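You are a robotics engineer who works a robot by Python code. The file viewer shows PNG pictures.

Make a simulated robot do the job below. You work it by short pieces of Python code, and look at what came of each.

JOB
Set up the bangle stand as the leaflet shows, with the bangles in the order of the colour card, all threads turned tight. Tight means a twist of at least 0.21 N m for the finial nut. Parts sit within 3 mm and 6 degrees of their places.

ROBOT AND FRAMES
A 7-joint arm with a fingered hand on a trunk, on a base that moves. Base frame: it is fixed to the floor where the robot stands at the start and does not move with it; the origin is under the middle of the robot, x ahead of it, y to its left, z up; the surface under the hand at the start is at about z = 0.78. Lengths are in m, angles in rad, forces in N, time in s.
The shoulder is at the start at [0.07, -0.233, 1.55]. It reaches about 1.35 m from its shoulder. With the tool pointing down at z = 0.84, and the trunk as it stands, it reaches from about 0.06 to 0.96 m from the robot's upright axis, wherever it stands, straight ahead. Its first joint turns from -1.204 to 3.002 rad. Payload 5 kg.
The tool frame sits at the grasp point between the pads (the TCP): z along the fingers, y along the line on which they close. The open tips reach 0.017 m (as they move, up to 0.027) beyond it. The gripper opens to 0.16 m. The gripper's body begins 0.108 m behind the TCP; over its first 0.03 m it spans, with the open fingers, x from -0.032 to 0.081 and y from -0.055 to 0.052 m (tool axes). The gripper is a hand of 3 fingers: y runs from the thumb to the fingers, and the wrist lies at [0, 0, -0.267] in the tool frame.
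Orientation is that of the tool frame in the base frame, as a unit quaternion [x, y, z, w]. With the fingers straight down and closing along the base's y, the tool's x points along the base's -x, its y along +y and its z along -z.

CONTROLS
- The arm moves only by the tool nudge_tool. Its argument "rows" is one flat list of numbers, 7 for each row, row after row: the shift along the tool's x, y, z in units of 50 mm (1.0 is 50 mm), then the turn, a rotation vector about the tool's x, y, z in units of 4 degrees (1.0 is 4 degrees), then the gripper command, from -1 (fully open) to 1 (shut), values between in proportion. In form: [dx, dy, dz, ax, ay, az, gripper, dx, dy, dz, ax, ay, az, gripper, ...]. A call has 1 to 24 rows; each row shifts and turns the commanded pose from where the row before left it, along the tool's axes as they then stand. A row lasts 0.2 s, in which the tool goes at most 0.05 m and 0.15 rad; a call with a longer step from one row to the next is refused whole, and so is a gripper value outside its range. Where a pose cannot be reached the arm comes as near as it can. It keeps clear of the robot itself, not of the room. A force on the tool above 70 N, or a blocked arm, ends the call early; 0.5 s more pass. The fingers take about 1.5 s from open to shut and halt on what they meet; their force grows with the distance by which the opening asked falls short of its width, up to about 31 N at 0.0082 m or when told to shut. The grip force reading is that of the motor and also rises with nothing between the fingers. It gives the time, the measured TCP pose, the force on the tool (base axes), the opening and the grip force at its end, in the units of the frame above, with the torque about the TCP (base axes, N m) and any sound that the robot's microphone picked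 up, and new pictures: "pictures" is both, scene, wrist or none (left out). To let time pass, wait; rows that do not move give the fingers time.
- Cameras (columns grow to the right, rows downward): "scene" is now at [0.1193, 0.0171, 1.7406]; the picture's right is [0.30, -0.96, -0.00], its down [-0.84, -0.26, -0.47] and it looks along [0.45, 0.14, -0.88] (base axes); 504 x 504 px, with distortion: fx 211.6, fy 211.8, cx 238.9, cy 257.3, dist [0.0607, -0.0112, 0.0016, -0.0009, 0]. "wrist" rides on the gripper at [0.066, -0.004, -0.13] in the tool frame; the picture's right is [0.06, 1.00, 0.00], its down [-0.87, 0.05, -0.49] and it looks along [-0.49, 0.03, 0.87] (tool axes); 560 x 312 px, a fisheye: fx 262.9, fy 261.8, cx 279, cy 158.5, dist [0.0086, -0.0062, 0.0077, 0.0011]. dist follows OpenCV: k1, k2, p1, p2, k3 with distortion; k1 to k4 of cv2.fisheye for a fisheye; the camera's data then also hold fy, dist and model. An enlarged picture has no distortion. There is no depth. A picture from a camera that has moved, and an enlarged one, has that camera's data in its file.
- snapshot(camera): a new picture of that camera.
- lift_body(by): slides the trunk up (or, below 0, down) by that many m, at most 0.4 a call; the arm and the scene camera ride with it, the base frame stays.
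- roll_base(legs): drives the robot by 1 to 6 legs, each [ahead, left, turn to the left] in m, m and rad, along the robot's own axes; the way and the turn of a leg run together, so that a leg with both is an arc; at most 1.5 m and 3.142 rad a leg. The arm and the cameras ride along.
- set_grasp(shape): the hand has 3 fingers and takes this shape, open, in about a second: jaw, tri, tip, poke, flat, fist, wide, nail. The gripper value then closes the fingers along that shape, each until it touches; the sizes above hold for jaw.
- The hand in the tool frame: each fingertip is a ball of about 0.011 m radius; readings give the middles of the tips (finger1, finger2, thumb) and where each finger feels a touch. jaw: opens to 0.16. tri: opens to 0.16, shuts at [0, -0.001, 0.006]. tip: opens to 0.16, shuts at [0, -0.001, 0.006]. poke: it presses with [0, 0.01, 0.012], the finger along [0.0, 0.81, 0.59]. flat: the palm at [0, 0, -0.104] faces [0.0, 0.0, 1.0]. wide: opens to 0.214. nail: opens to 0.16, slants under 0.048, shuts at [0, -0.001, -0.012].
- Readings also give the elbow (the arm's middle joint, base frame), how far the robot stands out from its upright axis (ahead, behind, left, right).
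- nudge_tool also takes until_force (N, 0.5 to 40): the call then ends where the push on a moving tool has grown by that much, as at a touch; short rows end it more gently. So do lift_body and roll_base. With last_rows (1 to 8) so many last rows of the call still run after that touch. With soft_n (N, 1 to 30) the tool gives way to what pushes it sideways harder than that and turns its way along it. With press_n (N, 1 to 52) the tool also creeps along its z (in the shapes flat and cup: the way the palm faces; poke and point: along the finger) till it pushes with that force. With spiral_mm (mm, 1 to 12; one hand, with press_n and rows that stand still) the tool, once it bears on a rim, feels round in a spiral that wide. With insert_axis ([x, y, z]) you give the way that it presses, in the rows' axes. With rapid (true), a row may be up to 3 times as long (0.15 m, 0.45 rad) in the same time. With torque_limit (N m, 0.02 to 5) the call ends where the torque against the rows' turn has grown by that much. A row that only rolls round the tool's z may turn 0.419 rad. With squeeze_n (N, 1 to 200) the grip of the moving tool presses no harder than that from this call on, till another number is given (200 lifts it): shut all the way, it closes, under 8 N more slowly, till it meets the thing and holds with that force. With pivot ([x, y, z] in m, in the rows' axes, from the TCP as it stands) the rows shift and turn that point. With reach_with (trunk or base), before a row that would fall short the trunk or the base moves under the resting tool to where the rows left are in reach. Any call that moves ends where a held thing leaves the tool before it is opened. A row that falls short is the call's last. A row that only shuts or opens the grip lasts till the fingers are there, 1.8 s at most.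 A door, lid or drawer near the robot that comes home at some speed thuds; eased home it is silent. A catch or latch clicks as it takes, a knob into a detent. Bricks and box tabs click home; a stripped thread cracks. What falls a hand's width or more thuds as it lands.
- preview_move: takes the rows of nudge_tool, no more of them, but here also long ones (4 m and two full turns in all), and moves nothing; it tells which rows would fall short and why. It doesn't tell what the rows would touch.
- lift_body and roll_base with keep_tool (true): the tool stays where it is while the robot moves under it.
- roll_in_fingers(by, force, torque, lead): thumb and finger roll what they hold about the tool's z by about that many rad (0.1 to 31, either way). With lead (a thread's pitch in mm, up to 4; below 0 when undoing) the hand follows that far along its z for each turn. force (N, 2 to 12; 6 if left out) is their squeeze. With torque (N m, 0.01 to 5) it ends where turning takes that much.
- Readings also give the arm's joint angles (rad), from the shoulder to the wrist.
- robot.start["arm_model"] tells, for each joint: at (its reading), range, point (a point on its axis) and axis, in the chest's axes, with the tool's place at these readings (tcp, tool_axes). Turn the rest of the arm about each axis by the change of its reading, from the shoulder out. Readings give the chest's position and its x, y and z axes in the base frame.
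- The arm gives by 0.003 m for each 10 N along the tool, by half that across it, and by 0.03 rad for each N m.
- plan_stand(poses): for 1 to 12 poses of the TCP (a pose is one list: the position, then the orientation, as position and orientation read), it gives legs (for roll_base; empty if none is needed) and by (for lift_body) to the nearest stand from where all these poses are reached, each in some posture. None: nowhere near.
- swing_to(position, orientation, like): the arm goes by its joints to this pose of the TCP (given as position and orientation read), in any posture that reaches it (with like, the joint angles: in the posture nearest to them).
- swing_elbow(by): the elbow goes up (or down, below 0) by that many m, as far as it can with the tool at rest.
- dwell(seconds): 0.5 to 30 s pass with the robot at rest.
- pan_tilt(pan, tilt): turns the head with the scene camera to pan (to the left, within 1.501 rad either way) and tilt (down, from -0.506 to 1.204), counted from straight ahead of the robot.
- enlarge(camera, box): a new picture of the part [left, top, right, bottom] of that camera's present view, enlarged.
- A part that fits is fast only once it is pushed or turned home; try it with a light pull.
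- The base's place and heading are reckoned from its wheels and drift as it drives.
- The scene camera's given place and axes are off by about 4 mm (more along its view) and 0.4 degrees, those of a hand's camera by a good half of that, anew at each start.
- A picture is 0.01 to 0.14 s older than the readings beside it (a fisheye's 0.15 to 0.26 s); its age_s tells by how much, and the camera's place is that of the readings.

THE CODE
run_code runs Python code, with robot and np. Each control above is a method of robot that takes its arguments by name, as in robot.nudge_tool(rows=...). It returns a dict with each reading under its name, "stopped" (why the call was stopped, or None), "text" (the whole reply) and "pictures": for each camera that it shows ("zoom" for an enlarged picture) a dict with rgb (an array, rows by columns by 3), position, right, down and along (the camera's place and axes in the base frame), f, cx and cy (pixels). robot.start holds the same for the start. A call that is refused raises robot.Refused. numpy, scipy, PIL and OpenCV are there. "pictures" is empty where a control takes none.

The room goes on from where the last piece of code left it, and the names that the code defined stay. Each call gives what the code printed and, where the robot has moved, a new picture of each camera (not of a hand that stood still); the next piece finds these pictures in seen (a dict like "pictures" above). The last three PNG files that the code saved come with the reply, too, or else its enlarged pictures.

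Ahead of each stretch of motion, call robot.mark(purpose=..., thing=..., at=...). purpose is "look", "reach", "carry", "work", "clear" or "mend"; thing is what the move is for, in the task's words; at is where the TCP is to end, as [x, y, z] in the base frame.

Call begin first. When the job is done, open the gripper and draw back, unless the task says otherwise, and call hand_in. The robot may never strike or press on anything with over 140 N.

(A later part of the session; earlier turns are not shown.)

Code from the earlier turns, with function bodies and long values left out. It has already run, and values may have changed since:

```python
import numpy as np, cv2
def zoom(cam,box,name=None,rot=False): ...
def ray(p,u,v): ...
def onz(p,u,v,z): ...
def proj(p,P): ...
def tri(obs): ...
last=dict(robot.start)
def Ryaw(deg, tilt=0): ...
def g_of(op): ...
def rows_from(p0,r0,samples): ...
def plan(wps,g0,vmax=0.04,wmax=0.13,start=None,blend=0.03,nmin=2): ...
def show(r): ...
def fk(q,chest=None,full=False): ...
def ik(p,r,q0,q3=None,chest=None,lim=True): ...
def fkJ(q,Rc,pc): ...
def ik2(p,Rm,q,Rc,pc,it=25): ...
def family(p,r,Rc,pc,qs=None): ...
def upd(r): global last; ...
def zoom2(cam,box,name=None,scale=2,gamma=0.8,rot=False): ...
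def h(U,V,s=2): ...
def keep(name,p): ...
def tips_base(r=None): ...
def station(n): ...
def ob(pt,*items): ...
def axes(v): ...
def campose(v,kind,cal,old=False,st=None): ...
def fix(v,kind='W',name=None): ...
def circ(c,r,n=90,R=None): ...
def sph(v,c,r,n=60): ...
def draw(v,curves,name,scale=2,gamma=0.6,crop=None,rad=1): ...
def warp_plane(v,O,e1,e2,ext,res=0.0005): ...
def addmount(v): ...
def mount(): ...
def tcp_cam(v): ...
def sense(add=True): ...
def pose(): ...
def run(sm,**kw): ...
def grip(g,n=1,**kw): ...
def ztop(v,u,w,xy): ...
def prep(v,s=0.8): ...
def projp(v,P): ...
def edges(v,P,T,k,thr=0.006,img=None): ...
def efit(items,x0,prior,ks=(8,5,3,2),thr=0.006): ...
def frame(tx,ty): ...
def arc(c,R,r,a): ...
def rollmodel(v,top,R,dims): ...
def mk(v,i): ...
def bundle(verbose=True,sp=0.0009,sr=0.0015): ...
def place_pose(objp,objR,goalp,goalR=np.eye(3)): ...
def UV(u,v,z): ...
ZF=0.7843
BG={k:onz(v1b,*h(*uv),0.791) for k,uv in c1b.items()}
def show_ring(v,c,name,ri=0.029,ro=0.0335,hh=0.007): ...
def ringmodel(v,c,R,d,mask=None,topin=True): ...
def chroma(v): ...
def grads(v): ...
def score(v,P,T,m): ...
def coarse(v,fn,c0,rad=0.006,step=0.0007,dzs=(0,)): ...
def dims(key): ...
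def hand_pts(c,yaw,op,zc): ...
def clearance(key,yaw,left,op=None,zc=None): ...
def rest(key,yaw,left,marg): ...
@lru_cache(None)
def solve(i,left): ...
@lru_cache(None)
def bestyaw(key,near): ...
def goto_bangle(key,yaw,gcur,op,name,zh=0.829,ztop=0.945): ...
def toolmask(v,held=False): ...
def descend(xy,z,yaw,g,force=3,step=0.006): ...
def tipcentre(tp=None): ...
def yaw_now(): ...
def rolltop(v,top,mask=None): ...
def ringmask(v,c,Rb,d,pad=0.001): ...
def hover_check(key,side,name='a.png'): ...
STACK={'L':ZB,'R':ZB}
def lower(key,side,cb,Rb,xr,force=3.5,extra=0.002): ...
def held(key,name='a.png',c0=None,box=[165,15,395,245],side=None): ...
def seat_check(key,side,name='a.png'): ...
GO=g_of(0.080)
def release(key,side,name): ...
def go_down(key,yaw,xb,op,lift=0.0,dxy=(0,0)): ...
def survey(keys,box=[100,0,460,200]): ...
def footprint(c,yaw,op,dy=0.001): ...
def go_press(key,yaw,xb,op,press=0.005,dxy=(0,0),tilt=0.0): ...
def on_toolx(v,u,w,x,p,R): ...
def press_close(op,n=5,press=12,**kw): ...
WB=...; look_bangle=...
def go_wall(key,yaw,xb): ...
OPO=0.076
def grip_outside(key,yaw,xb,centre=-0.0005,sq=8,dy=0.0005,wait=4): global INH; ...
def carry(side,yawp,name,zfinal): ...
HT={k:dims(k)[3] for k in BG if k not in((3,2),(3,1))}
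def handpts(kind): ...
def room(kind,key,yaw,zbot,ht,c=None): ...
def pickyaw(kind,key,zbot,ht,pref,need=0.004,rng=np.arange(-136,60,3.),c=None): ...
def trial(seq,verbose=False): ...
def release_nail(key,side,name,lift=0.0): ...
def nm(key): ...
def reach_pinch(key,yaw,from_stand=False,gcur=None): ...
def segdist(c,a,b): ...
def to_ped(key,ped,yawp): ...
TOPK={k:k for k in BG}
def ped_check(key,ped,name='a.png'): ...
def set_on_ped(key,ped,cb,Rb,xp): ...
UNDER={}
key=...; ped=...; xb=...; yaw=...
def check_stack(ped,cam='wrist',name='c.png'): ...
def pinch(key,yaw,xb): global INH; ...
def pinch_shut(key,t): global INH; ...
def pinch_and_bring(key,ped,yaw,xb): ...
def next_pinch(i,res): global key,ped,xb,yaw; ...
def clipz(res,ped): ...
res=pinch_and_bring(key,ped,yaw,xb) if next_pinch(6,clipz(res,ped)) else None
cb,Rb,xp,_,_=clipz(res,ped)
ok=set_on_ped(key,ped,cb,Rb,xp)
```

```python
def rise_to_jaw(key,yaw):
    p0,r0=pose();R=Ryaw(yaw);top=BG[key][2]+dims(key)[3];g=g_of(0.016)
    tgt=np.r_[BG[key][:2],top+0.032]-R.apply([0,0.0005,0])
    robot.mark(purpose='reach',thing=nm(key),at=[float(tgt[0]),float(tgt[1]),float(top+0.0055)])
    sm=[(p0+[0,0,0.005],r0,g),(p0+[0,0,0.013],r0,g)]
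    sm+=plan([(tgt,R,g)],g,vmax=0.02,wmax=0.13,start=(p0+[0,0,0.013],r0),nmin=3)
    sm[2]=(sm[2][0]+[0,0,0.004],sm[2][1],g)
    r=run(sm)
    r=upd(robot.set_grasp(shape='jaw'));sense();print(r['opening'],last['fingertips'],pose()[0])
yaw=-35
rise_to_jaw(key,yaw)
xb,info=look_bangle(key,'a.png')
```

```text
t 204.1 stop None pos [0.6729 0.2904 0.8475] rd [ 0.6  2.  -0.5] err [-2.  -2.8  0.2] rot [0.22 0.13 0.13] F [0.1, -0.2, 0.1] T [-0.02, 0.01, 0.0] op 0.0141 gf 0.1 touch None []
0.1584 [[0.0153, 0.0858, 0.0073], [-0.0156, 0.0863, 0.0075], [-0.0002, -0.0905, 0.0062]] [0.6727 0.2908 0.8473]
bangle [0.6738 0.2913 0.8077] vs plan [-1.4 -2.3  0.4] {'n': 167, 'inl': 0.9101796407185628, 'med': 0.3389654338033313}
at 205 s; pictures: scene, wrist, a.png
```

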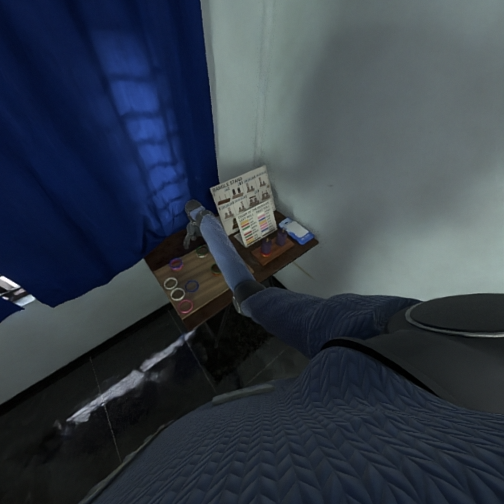

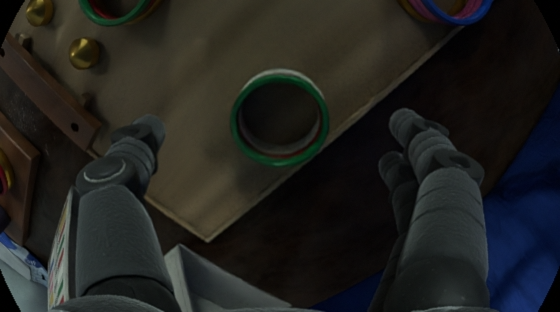

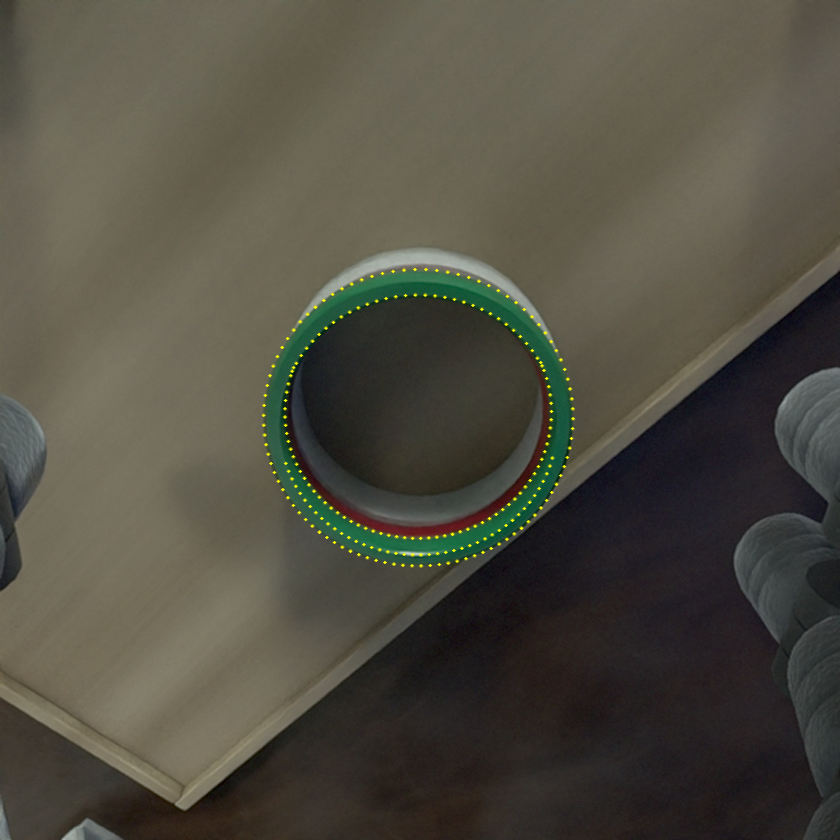

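```python
out=grip_outside(key,yaw,xb,centre=0.0,sq=8,wait=4)
```

```text
t 207.2 stop None pos [0.6746 0.2928 0.8214] rd [-0.7 -0.9 -0.3] err [ 1.1  1.9 -0.3] rot [-0.47 -0.08 -0.27] F [0.0, 0.0, 1.4] T [0.01, 0.02, -0.01] op 0.0747 gf 0.1 touch None []
t 208.6 stop None pos [0.6747 0.293  0.8215] F [-0.4, 0.6, -0.5] T [-0.02, 0.01, 0.0] op 0.0598 gf 8.0 tips [[0.0159, 0.0402, 0.0055], [-0.0145, 0.0402, 0.0063], [0.0005, -0.0421, 0.0052]] touch [[0.012, 0.0328, 0.0066], [-0.0121, 0.0315, 0.0064], [0.0006, -0.032, 0.0054]] []
held [0.6751 0.293  0.8075] in tool [-0.3  0.3 14. ] tilt 0.7 [0.3 0.1] {'n': 149, 'inl': 0.912751677852349, 'med': 0.33385252410744304}
tips over the top edge (mm) [ 0.5 -0.3  0.8]
at 209 s; pictures: scene, wrist, b.png
```

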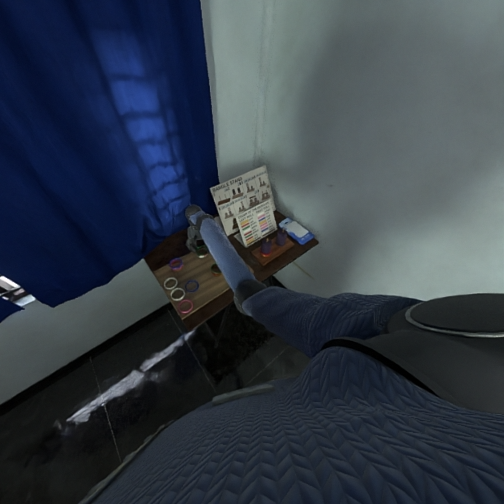

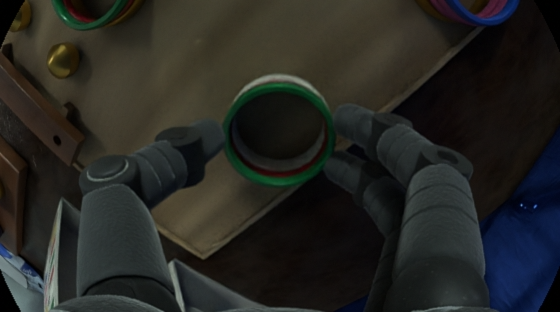

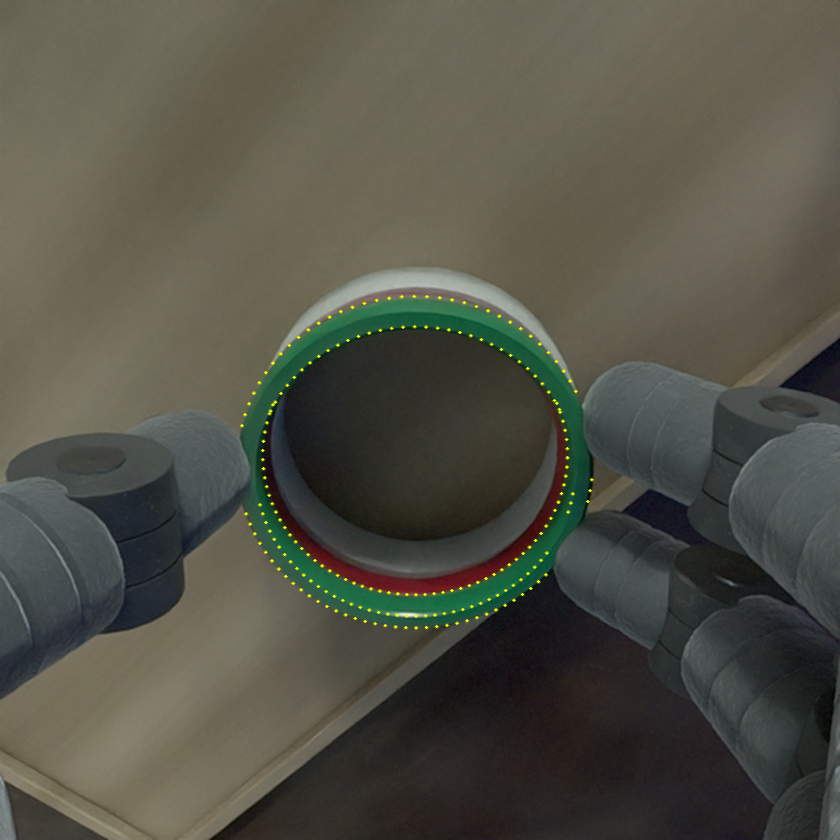

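```python
def took(key):
    ped=UNDER.get(key,key)
    HT[ped]-=dims(key)[3]
    if HT[ped]<0.001: HT.pop(ped)
r=carry('L',-50,nm(key),STACK['L']);took(key)
if r and not r['stopped']:
    cb,Rb,xr,i1,i2=hover_check(key,'L')
```

```text
t 212.0 stop None pos [ 0.5219 -0.0423  0.914 ] rd [0.7 0.5 0.2] err [-1.4 -1.4 -1.4] rot [0.22 0.24 0.27] F [0.2, 0.7, -0.2] T [-0.02, 0.02, -0.01] op 0.0594 gf 8.2 touch [[0.0119, 0.0334, 0.0063], [-0.012, 0.0317, 0.0059], [0.0016, -0.0326, 0.0052]] []
held [ 0.5231 -0.043   0.8985] in tool [-1.4  0.4 15.5] tilt 0.3 [0.1 0.6] {'n': 146, 'inl': 0.8972602739726028, 'med': 0.2968144728941994}
roll [ 0.5224 -0.0415  0.8918] vs [-1.4 -0.6 -2.4] {'n': 72, 'inl': 0.9861111111111112, 'med': 0.09708242927882146} offset [-0.7  1.5 -6.8]
at 212 s; pictures: scene, wrist, a.png
```

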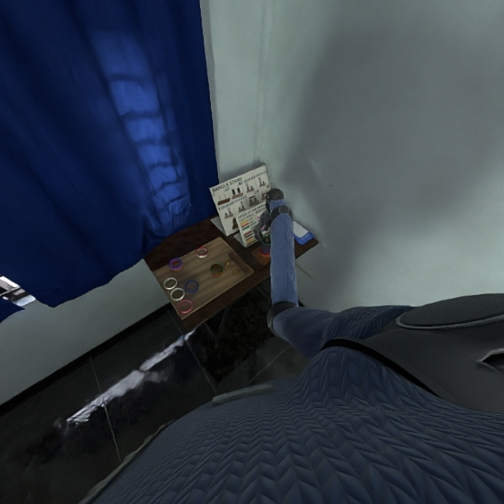

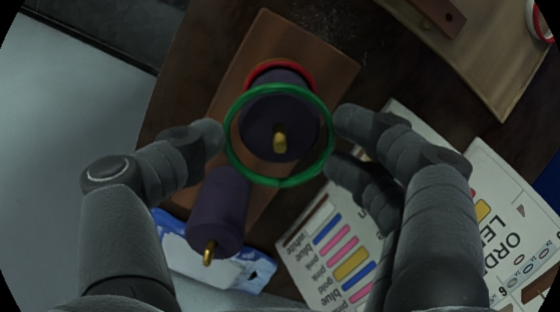

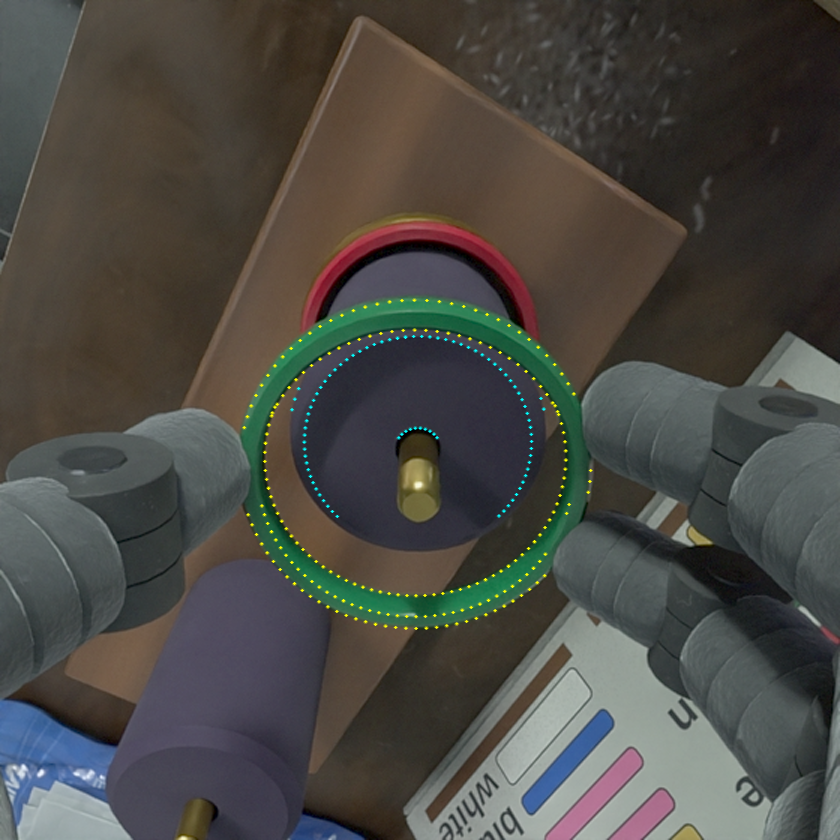

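```python
r,short=lower(key,'L',cb,Rb,xr)
off=seat_check(key,'L')
```

```text
t 215.8 stop None pos [ 0.5247 -0.0403  0.8367] rd [-0.4 -0.1  1.5] err [3.4 0.5 0.6] rot [-0.05 -0.07 -0.01] F [-0.5, -0.5, 2.0] T [-0.01, -0.04, 0.01] op 0.0594 gf 8.2 touch [[0.0123, 0.0321, 0.0063], [-0.0118, 0.0317, 0.0065], [0.001, -0.032, 0.0051]] []
short of the expected seat by -1.4 mm
roll [ 0.5242 -0.0397  0.8927] {'n': 84, 'inl': 0.9880952380952381, 'med': 0.1555268470661856} bangle off its seat (mm) [ 1.7 -1.4 -2.3]
at 216 s; pictures: scene, wrist, a.png
```

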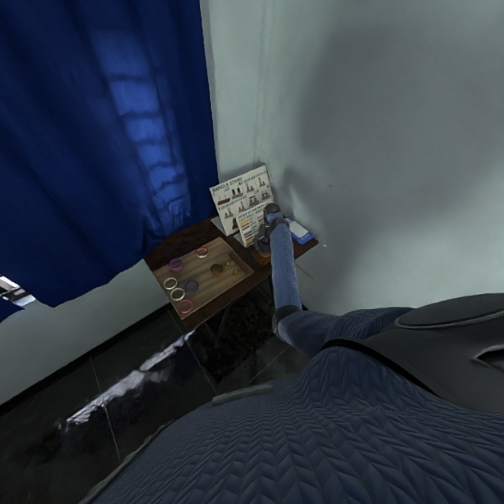

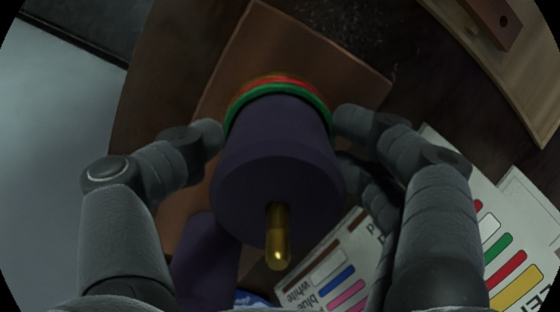

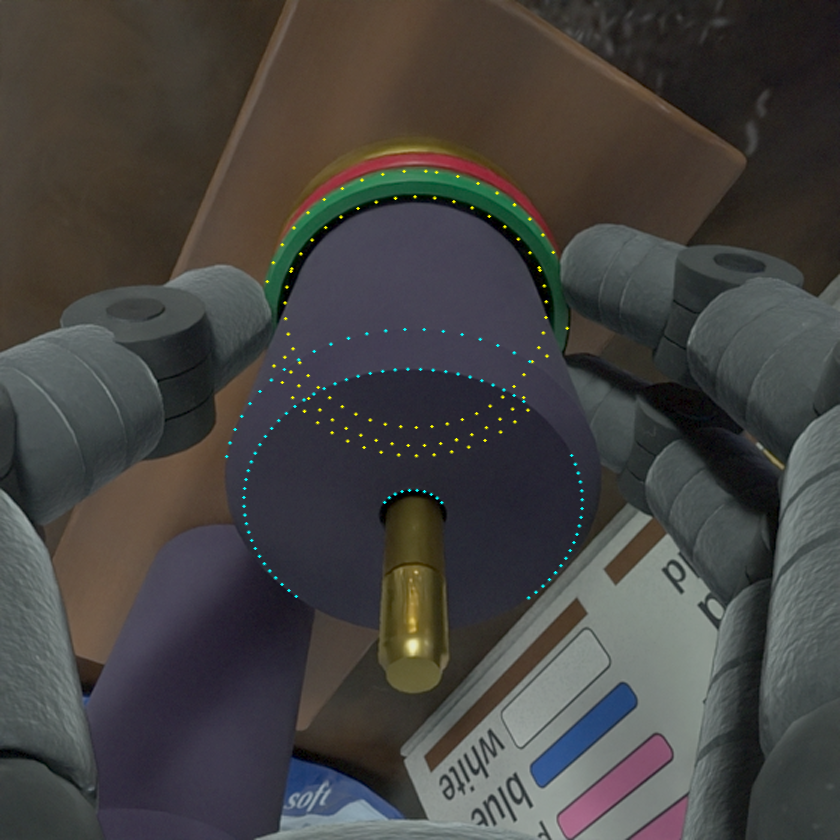

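```python
def next_bangle(k,yw,zh=None):
    global key,yaw,xb
    key=k;yaw=yw;top=BG[key][2]+dims(key)[3]
    r=goto_bangle(key,yaw,GO,OPO,nm(key),zh=(top+0.030 if zh is None else zh))
    if not r or r['stopped']: return False
    xb,info=look_bangle(key,'a.png');return info['inl']>0.7 and np.linalg.norm(xb-BG[key])<0.006
release(key,'L',nm(key));print(STACK,HT)
print(next_bangle((1,2),-50))
```

```text
t 217.0 stop None pos [ 0.5235 -0.0413  0.8365] F [-0.3, -1.0, -0.3] T [-0.01, 0.04, 0.02] op 0.0786 gf 0.1 tips [[0.0152, 0.0503, 0.0061], [-0.015, 0.0508, 0.0069], [-0.0005, -0.0506, 0.0047]] touch None []
{'L': np.float64(0.8330000000000001), 'R': 0.802} {(0, 1): np.float64(0.039), (0, 3): np.float64(0.023), (1, 0): np.float64(0.015), (2, 0): np.float64(0.015), (2, 1): np.float64(0.008), (2, 3): np.float64(0.031), (3, 0): np.float64(0.008)}
t 220.3 stop None pos [0.6773 0.2942 0.8386] rd [-0.4  0.   0.2] err [3.1 1.4 1.3] rot [ 0.02  0.09 -0.21] F [-0.4, -0.2, 0.7] T [-0.04, 0.0, 0.02] op 0.0754 gf 0.0 touch None []
bangle [0.6751 0.292  0.799 ] vs plan [-0.  -1.6 -0.3] {'n': 166, 'inl': 0.8554216867469879, 'med': 0.28449626012178186}
True
at 220 s; pictures: scene, wrist, a.png
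```

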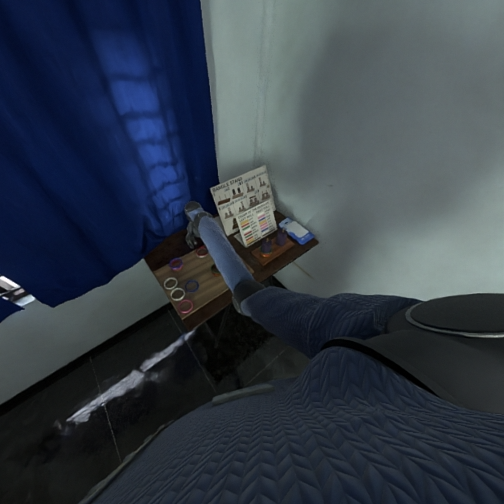

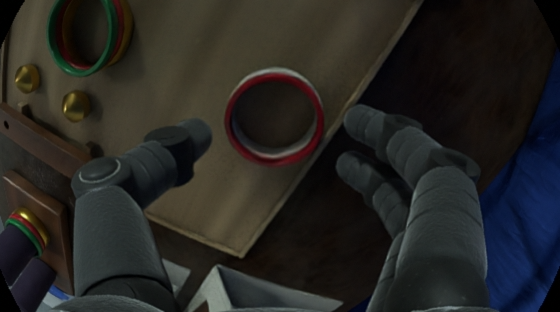

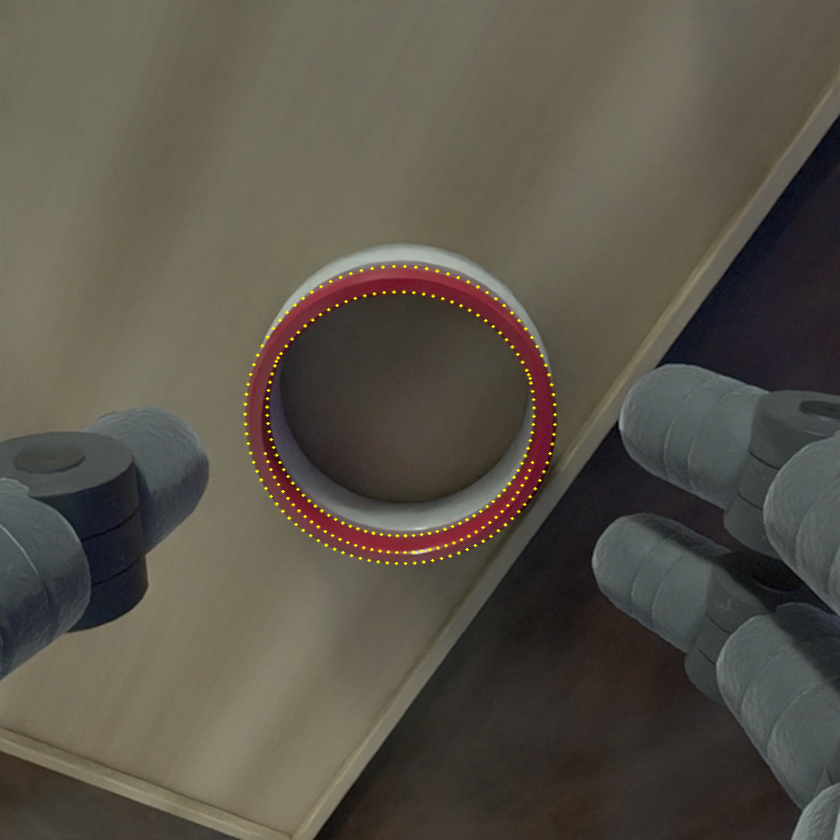

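```python
def take(side,yawp,centre=0.0,sq=8,wait=1):
    global HC
    out=grip_outside(key,yaw,xb,centre=centre,sq=sq,wait=wait)
    if out is None: return False
    info,hh=out;tc=last.get('touch')
    good=info['inl']>0.7 and hh.max()<0.0035 and hh.min()>-0.004 and 0.057<last['opening']<0.063 and tc is not None and sum(t is not None for t in tc)==3
    if not good: print('GRIP DOUBTFUL');return False
    r=carry(side,yawp,nm(key),STACK[side])
    if not r: return False
    took(key)
    if r['stopped']: return False
    HC=hover_check(key,side)
    return HC[3]['inl']>0.7 and HC[4]['inl']>0.7 and np.linalg.norm((HC[2]-HC[0])[:2])<0.006 and HC[1][2,2]>np.cos(0.1)
print(take('L',-50))
```

```text
t 222.0 stop None pos [0.6724 0.2892 0.8117] rd [0.6 0.2 1.8] err [-2.3 -2.5 -1.4] rot [ 0.13  0.08 -0.24] F [-0.2, -0.3, -0.3] T [-0.02, 0.0, 0.01] op 0.0754 gf 0.1 touch None []
t 223.1 stop None pos [0.6724 0.2888 0.8121] F [-0.2, -0.4, -0.1] T [0.01, -0.02, -0.04] op 0.0606 gf 7.9 tips [[0.0151, 0.0403, 0.0061], [-0.0154, 0.0417, 0.0052], [-0.0002, -0.0425, 0.005]] touch [[0.0133, 0.0324, 0.0061], [-0.0133, 0.0331, 0.0053], [-0.0019, -0.032, 0.0051]] []
held [0.6728 0.2894 0.7996] in tool [ 0.2  0.6 12.5] tilt 0.6 [ 0.2 -0.5] {'n': 149, 'inl': 0.7785234899328859, 'med': 0.37007533269028003}
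tips over the top edge (mm) [-1.6 -0.7 -0.5]
t 226.5 stop None pos [ 0.5251 -0.0413  0.9133] rd [ 0.3 -0.1 -0.3] err [ 1.6  0.2 -0.7] rot [-0.23 -0.19  0.29] F [0.6, 0.1, -0.4] T [0.01, -0.01, 0.0] op 0.0599 gf 7.6 touch [[0.0125, 0.0329, 0.0061], [-0.0149, 0.0334, 0.0058], [-0.0019, -0.0327, 0.0054]] []
held [ 0.5264 -0.0413  0.9001] in tool [-0.8  1.  13.2] tilt 1.1 [-0.8  0.4] {'n': 148, 'inl': 0.8851351351351351, 'med': 0.3254354347721201}
roll [ 0.5231 -0.0414  0.8923] vs [-0.7 -0.5 -1.9] {'n': 54, 'inl': 0.9814814814814815, 'med': 0.09733534146159693} offset [-3.3 -0.  -7.7]
True
at 227 s; pictures: scene, wrist, b.png, a.png
```

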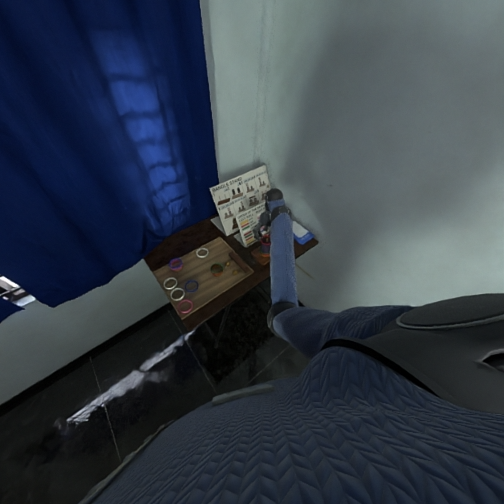

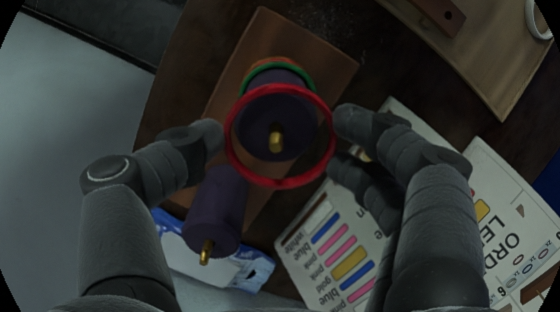

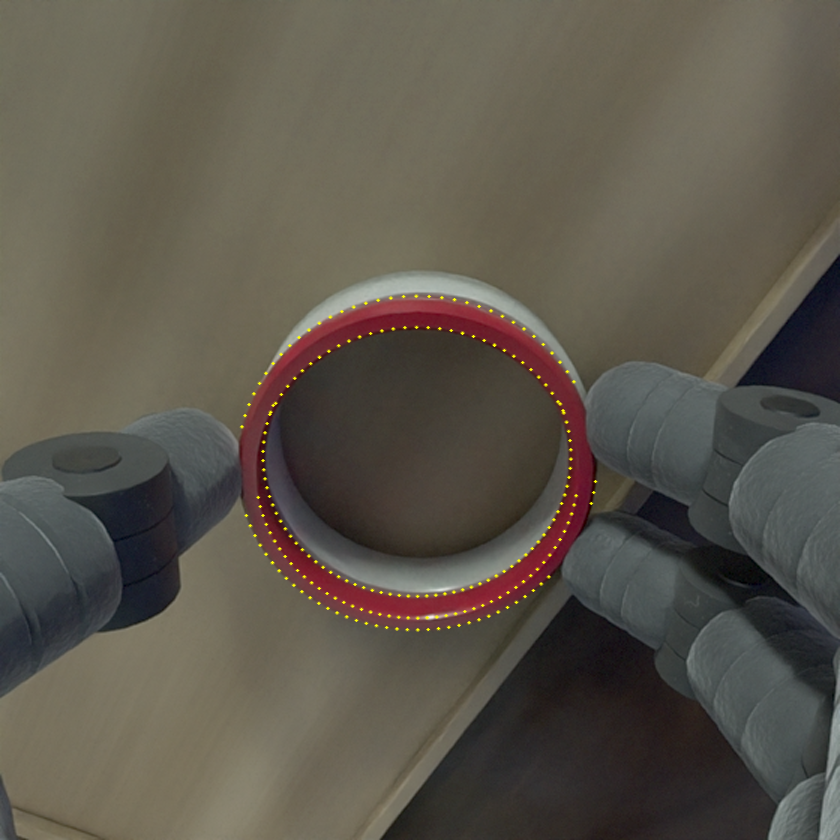

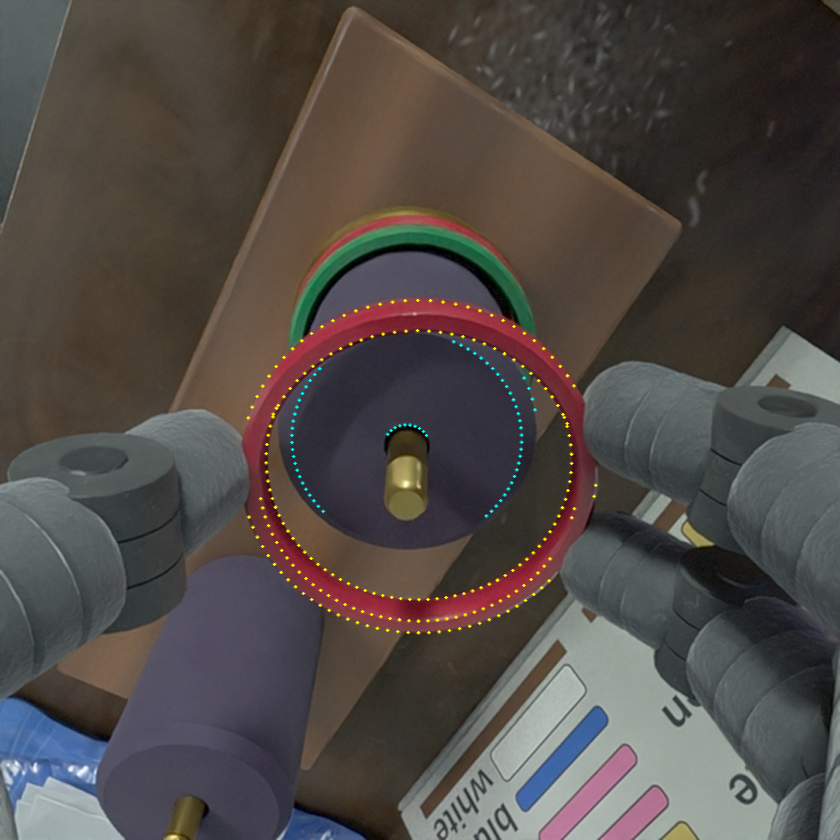

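```python
def put(side):
    cb,Rb,xr,i1,i2=HC
    r,short=lower(key,side,cb,Rb,xr)
    off=seat_check(key,side,'b.png')
    return short<0.0025 and np.linalg.norm(off[:2])<0.0032
print(put('L'))
for y in range(-50,30,8): print(y,round(room('jaw',(0,3),y,0.022,HT)*1000,1))
```

```text
t 230.1 stop None pos [ 0.5241 -0.0408  0.8444] rd [-0.2 -0.9 -0.9] err [2.3 0.6 2. ] rot [ 0.09 -0.03  0.04] F [0.1, 1.0, 0.2] T [-0.01, -0.02, -0.03] op 0.0599 gf 7.9 touch [[0.0112, 0.0319, 0.006], [-0.0141, 0.0328, 0.0059], [-0.0015, -0.0314, 0.0051]] []
short of the expected seat by -0.0 mm
roll [ 0.524  -0.0404  0.894 ] {'n': 80, 'inl': 0.95, 'med': 0.1419806158724518} bangle off its seat (mm) [ 1.4 -0.4 -1.7]
True
-50 -0.1
-42 -0.4
-34 -0.5
-26 -0.5
-18 0.0
-10 0.9
-2 6.8
6 12.4
14 18.3
22 24.8
at 230 s; pictures: scene, wrist, b.png
```

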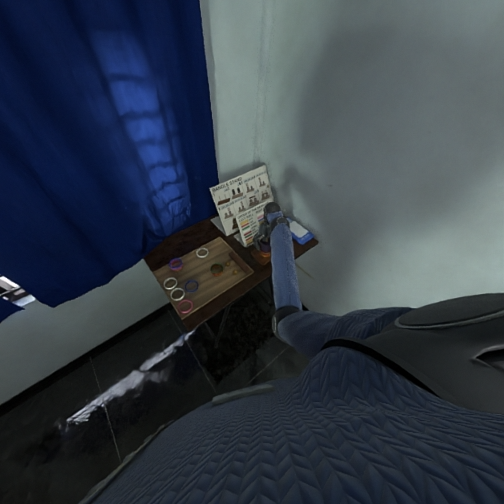

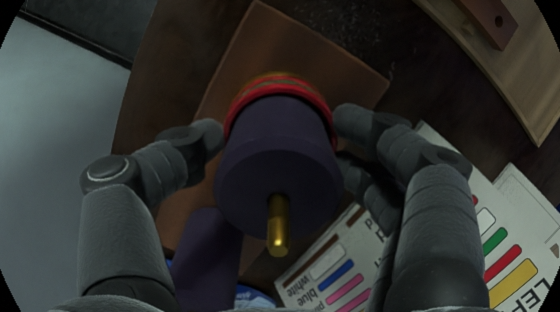

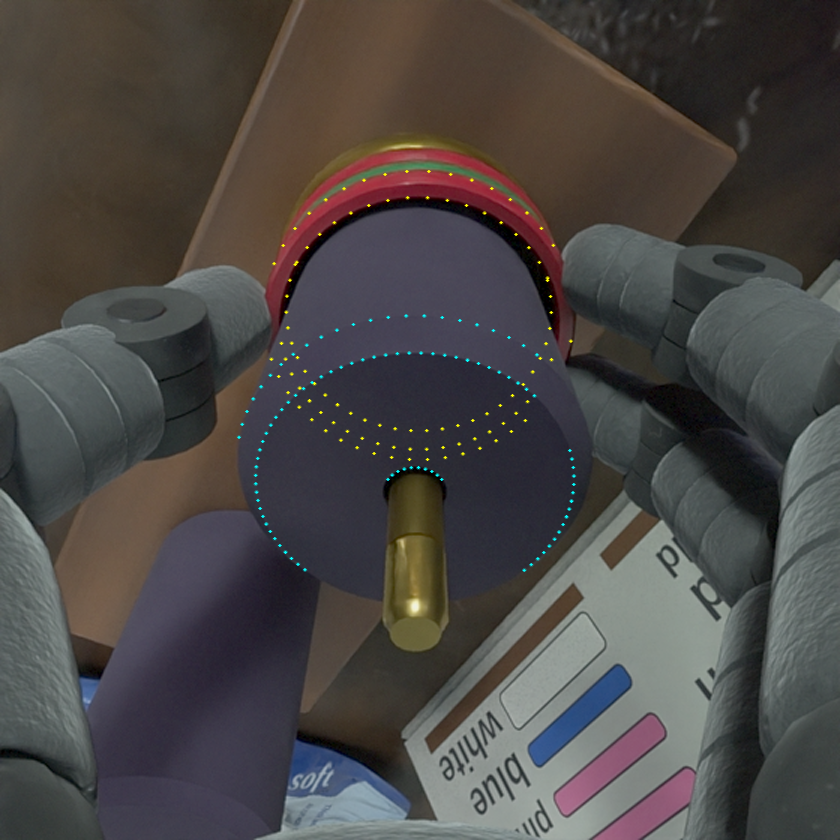

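```python
release(key,'L',nm(key));print(STACK,HT)
BG[(0,3)]=np.array([0.6738,0.2910,ZF])
print(next_bangle((0,3),0))
```

```text
t 231.2 stop None pos [ 0.5239 -0.0408  0.8443] F [0.1, 0.5, -0.1] T [-0.01, 0.02, -0.01] op 0.0791 gf 0.0 tips [[0.0153, 0.0499, 0.006], [-0.015, 0.0499, 0.0057], [-0.0005, -0.0521, 0.0049]] touch None []
{'L': np.float64(0.8410000000000001), 'R': 0.802} {(0, 1): np.float64(0.039), (0, 3): np.float64(0.015), (1, 0): np.float64(0.015), (2, 0): np.float64(0.015), (2, 1): np.float64(0.008), (2, 3): np.float64(0.031), (3, 0): np.float64(0.008)}
t 234.5 stop None pos [0.6717 0.2887 0.8296] rd [-0.8 -0.  -0.1] err [-2.1 -1.   0.3] rot [-0.04  0.01 -0.18] F [0.6, 0.3, -0.1] T [-0.01, -0.02, 0.01] op 0.0761 gf 0.1 touch None []
bangle [0.6742 0.2916 0.7854] vs plan [0.4 0.6 1.1] {'n': 175, 'inl': 0.8342857142857143, 'med': 0.35564812778762533}
True
at 234 s; pictures: scene, wrist, a.png
```

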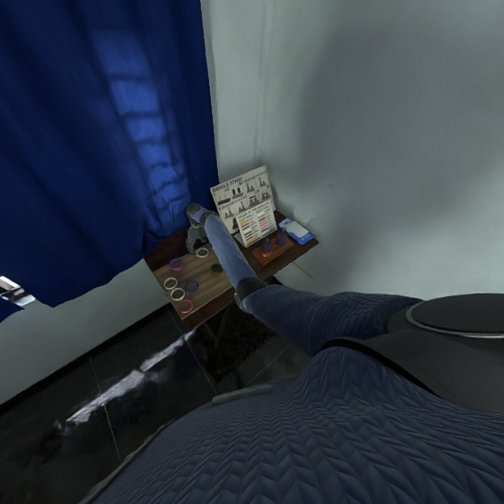

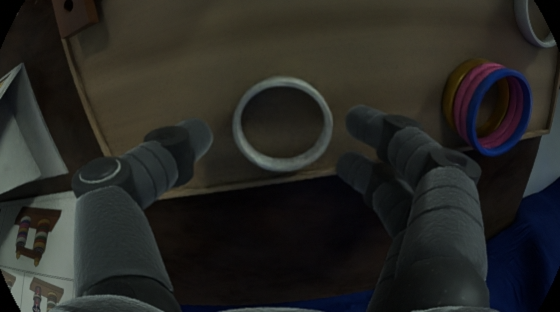

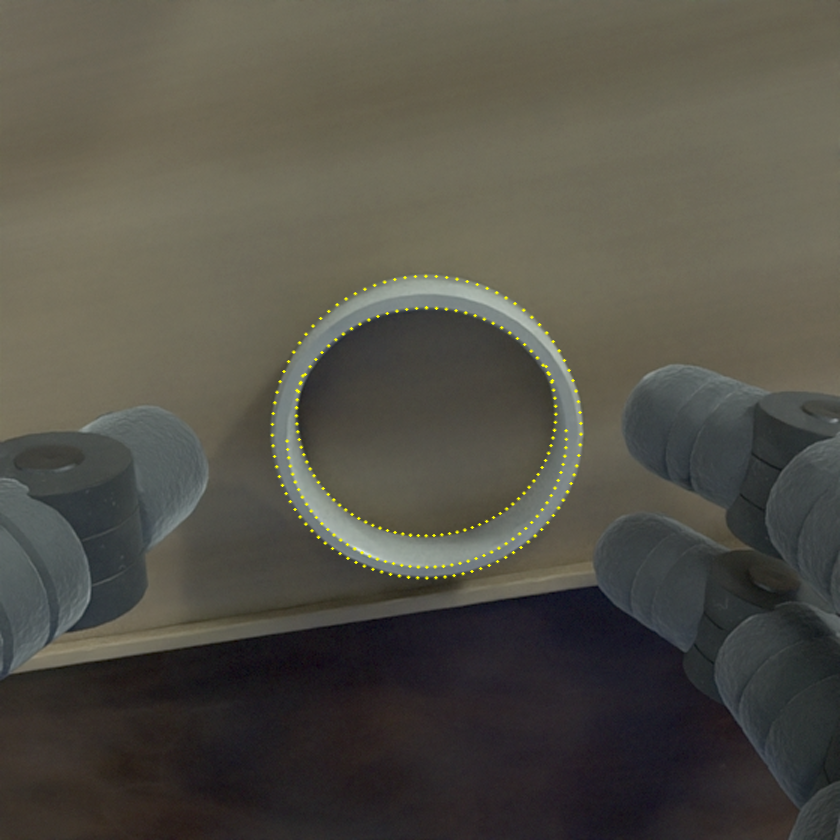

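```python
print(take('L',-45,centre=0.0,sq=9))
```

```text
t 236.2 stop None pos [0.6752 0.2927 0.806 ] rd [-0.7 -0.9 -1.4] err [ 0.9  1.6 -0.4] rot [0.06 0.08 0.31] F [0.0, -0.1, 0.6] T [-0.01, -0.03, 0.0] op 0.0761 gf 0.1 touch None []
t 237.5 stop None pos [0.675  0.2925 0.806 ] F [0.3, -0.7, 0.1] T [0.02, 0.03, -0.01] op 0.0585 gf 8.5 tips [[0.0155, 0.0411, 0.0055], [-0.015, 0.0409, 0.0073], [-0.0002, -0.0412, 0.0051]] touch [[0.0107, 0.0323, 0.0062], [-0.0109, 0.0338, 0.0068], [0.0008, -0.032, 0.0051]] []
held [0.6751 0.2931 0.7849] in tool [-0.2  0.5 21.1] tilt 1.5 [0.3 1.6] {'n': 161, 'inl': 0.8198757763975155, 'med': 0.3064455358768641}
tips over the top edge (mm) [ 0.6 -1.2  1. ]
t 241.0 stop None pos [ 0.522  -0.0406  0.9194] rd [0.4 1.4 0.1] err [-1.2  0.6 -3.2] rot [ 0.19  0.07 -0.33] F [0.7, -0.4, -0.7] T [0.01, 0.01, -0.03] op 0.0585 gf 9.0 touch [[0.0113, 0.0327, 0.0056], [-0.0121, 0.0323, 0.0069], [0.0001, -0.0321, 0.0054]] []
held [ 0.5223 -0.0401  0.899 ] in tool [ 0.1  0.5 20.4] tilt 0.5 [0.2 0.6] {'n': 163, 'inl': 0.7668711656441718, 'med': 0.4397661886309772}
roll [ 0.5237 -0.0413  0.891 ] vs [-0.1 -0.4 -3.2] {'n': 78, 'inl': 0.9871794871794872, 'med': 0.11011963533908291} offset [ 1.5 -1.2 -8. ]
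True
at 241 s; pictures: scene, wrist, b.png, a.png
```

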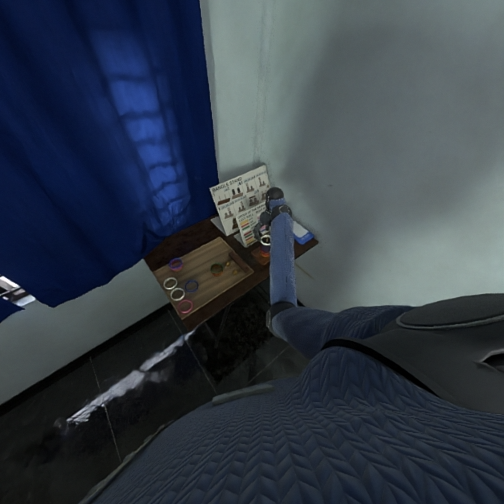

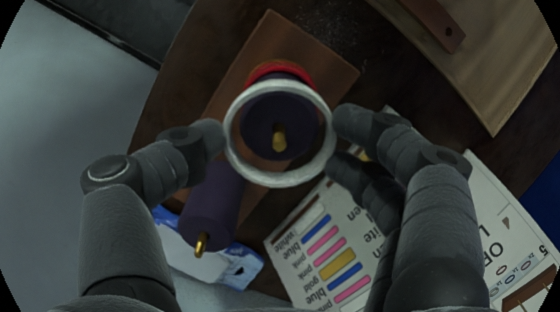

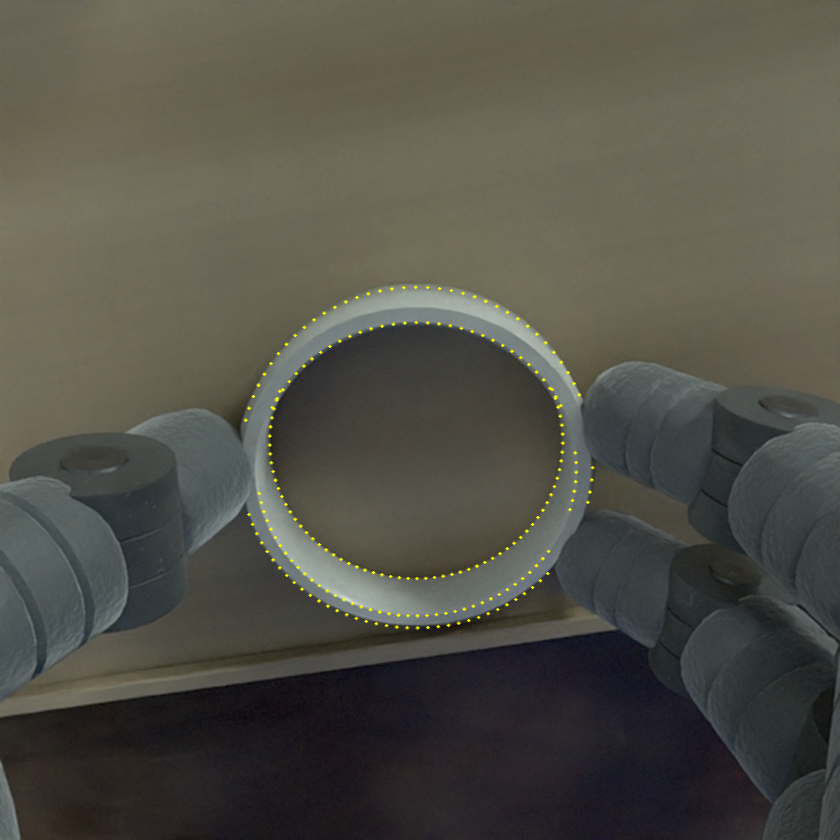

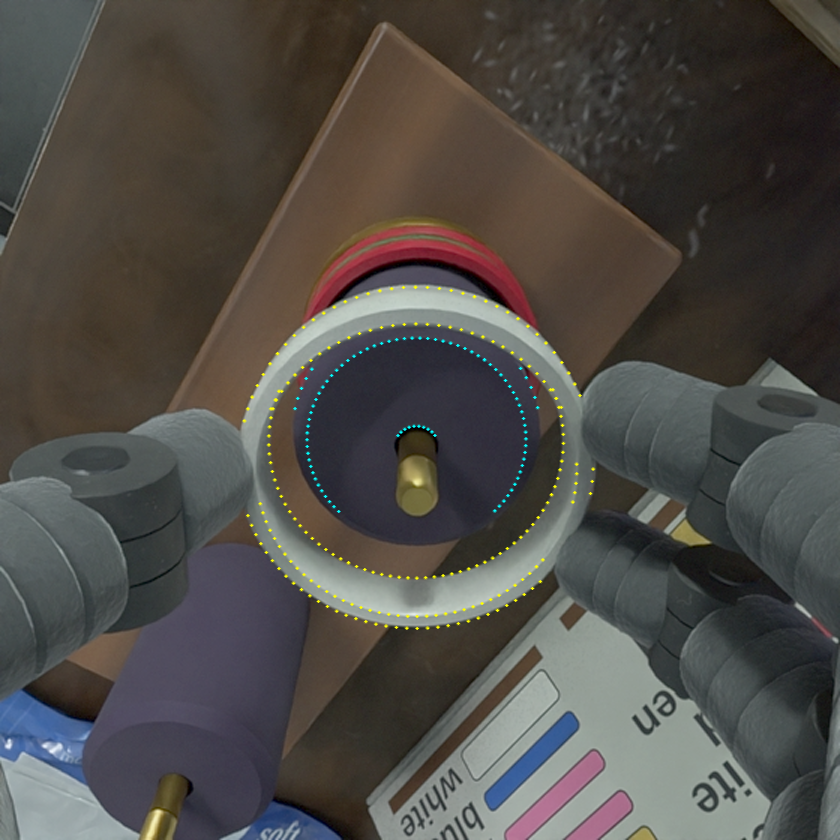

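```python
for zb in (0.037,0.029,0.0215): print([(y,round(room('jaw',(2,3),y,zb,HT)*1000,1)) for y in range(-82,-10,8)])
ok=put('L');print(ok)
if ok:
    release(key,'L',nm(key));print(STACK,HT)
    print(next_bangle((1,1),-50))
```

```text
[(-82, np.float64(43.3)), (-74, np.float64(45.4)), (-66, np.float64(39.1)), (-58, np.float64(33.5)), (-50, np.float64(28.9)), (-42, np.float64(25.6)), (-34, np.float64(24.1)), (-26, np.float64(18.9)), (-18, np.float64(12.4))]
[(-82, np.float64(43.0)), (-74, np.float64(44.3)), (-66, np.float64(37.6)), (-58, np.float64(31.5)), (-50, np.float64(26.6)), (-42, np.float64(23.1)), (-34, np.float64(21.4)), (-26, np.float64(18.2)), (-18, np.float64(11.3))]
[(-82, np.float64(43.0)), (-74, np.float64(43.3)), (-66, np.float64(36.2)), (-58, np.float64(29.8)), (-50, np.float64(24.5)), (-42, np.float64(20.7)), (-34, np.float64(18.9)), (-26, np.float64(17.7)), (-18, np.float64(10.4))]
t 244.2 stop None pos [ 0.5242 -0.0427  0.8586] rd [-0.6 -0.6  1. ] err [ 0.6 -0.9  2.3] rot [-0.09 -0.09  0.03] F [-0.1, -0.6, 0.4] T [0.02, -0.02, 0.0] op 0.0585 gf 8.9 touch [[0.0116, 0.0329, 0.0055], [-0.0107, 0.0328, 0.0065], [0.0006, -0.0326, 0.0051]] []
short of the expected seat by 0.3 mm
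roll [ 0.524  -0.0402  0.8926] {'n': 81, 'inl': 0.9876543209876543, 'med': 0.13645878421565213} bangle off its seat (mm) [ 0.4 -2.  -1.3]
True
t 245.3 stop None pos [ 0.524  -0.0427  0.8583] F [0.2, 0.3, 0.4] T [0.02, -0.04, 0.02] op 0.0792 gf 0.1 tips [[0.0148, 0.0502, 0.0072], [-0.0147, 0.0497, 0.007], [-0.0005, -0.0516, 0.0038]] touch None []
{'L': np.float64(0.8560000000000001), 'R': 0.802} {(0, 1): np.float64(0.039), (1, 0): np.float64(0.015), (2, 0): np.float64(0.015), (2, 1): np.float64(0.008), (2, 3): np.float64(0.031), (3, 0): np.float64(0.008)}
t 248.2 stop None pos [0.5206 0.2585 0.8468] rd [ 0.5 -0.8  0.3] err [0.3 3.3 1.5] rot [-0.09  0.12  0.45] F [0.5, 0.5, -0.2] T [-0.01, 0.01, 0.01] op 0.0764 gf 0.1 touch None []
bangle [0.5225 0.2565 0.8077] vs plan [1.3 0.4 0.4] {'n': 183, 'inl': 0.9562841530054644, 'med': 0.23558439161190198}
True
at 248 s; pictures: scene, wrist, b.png, a.png
```

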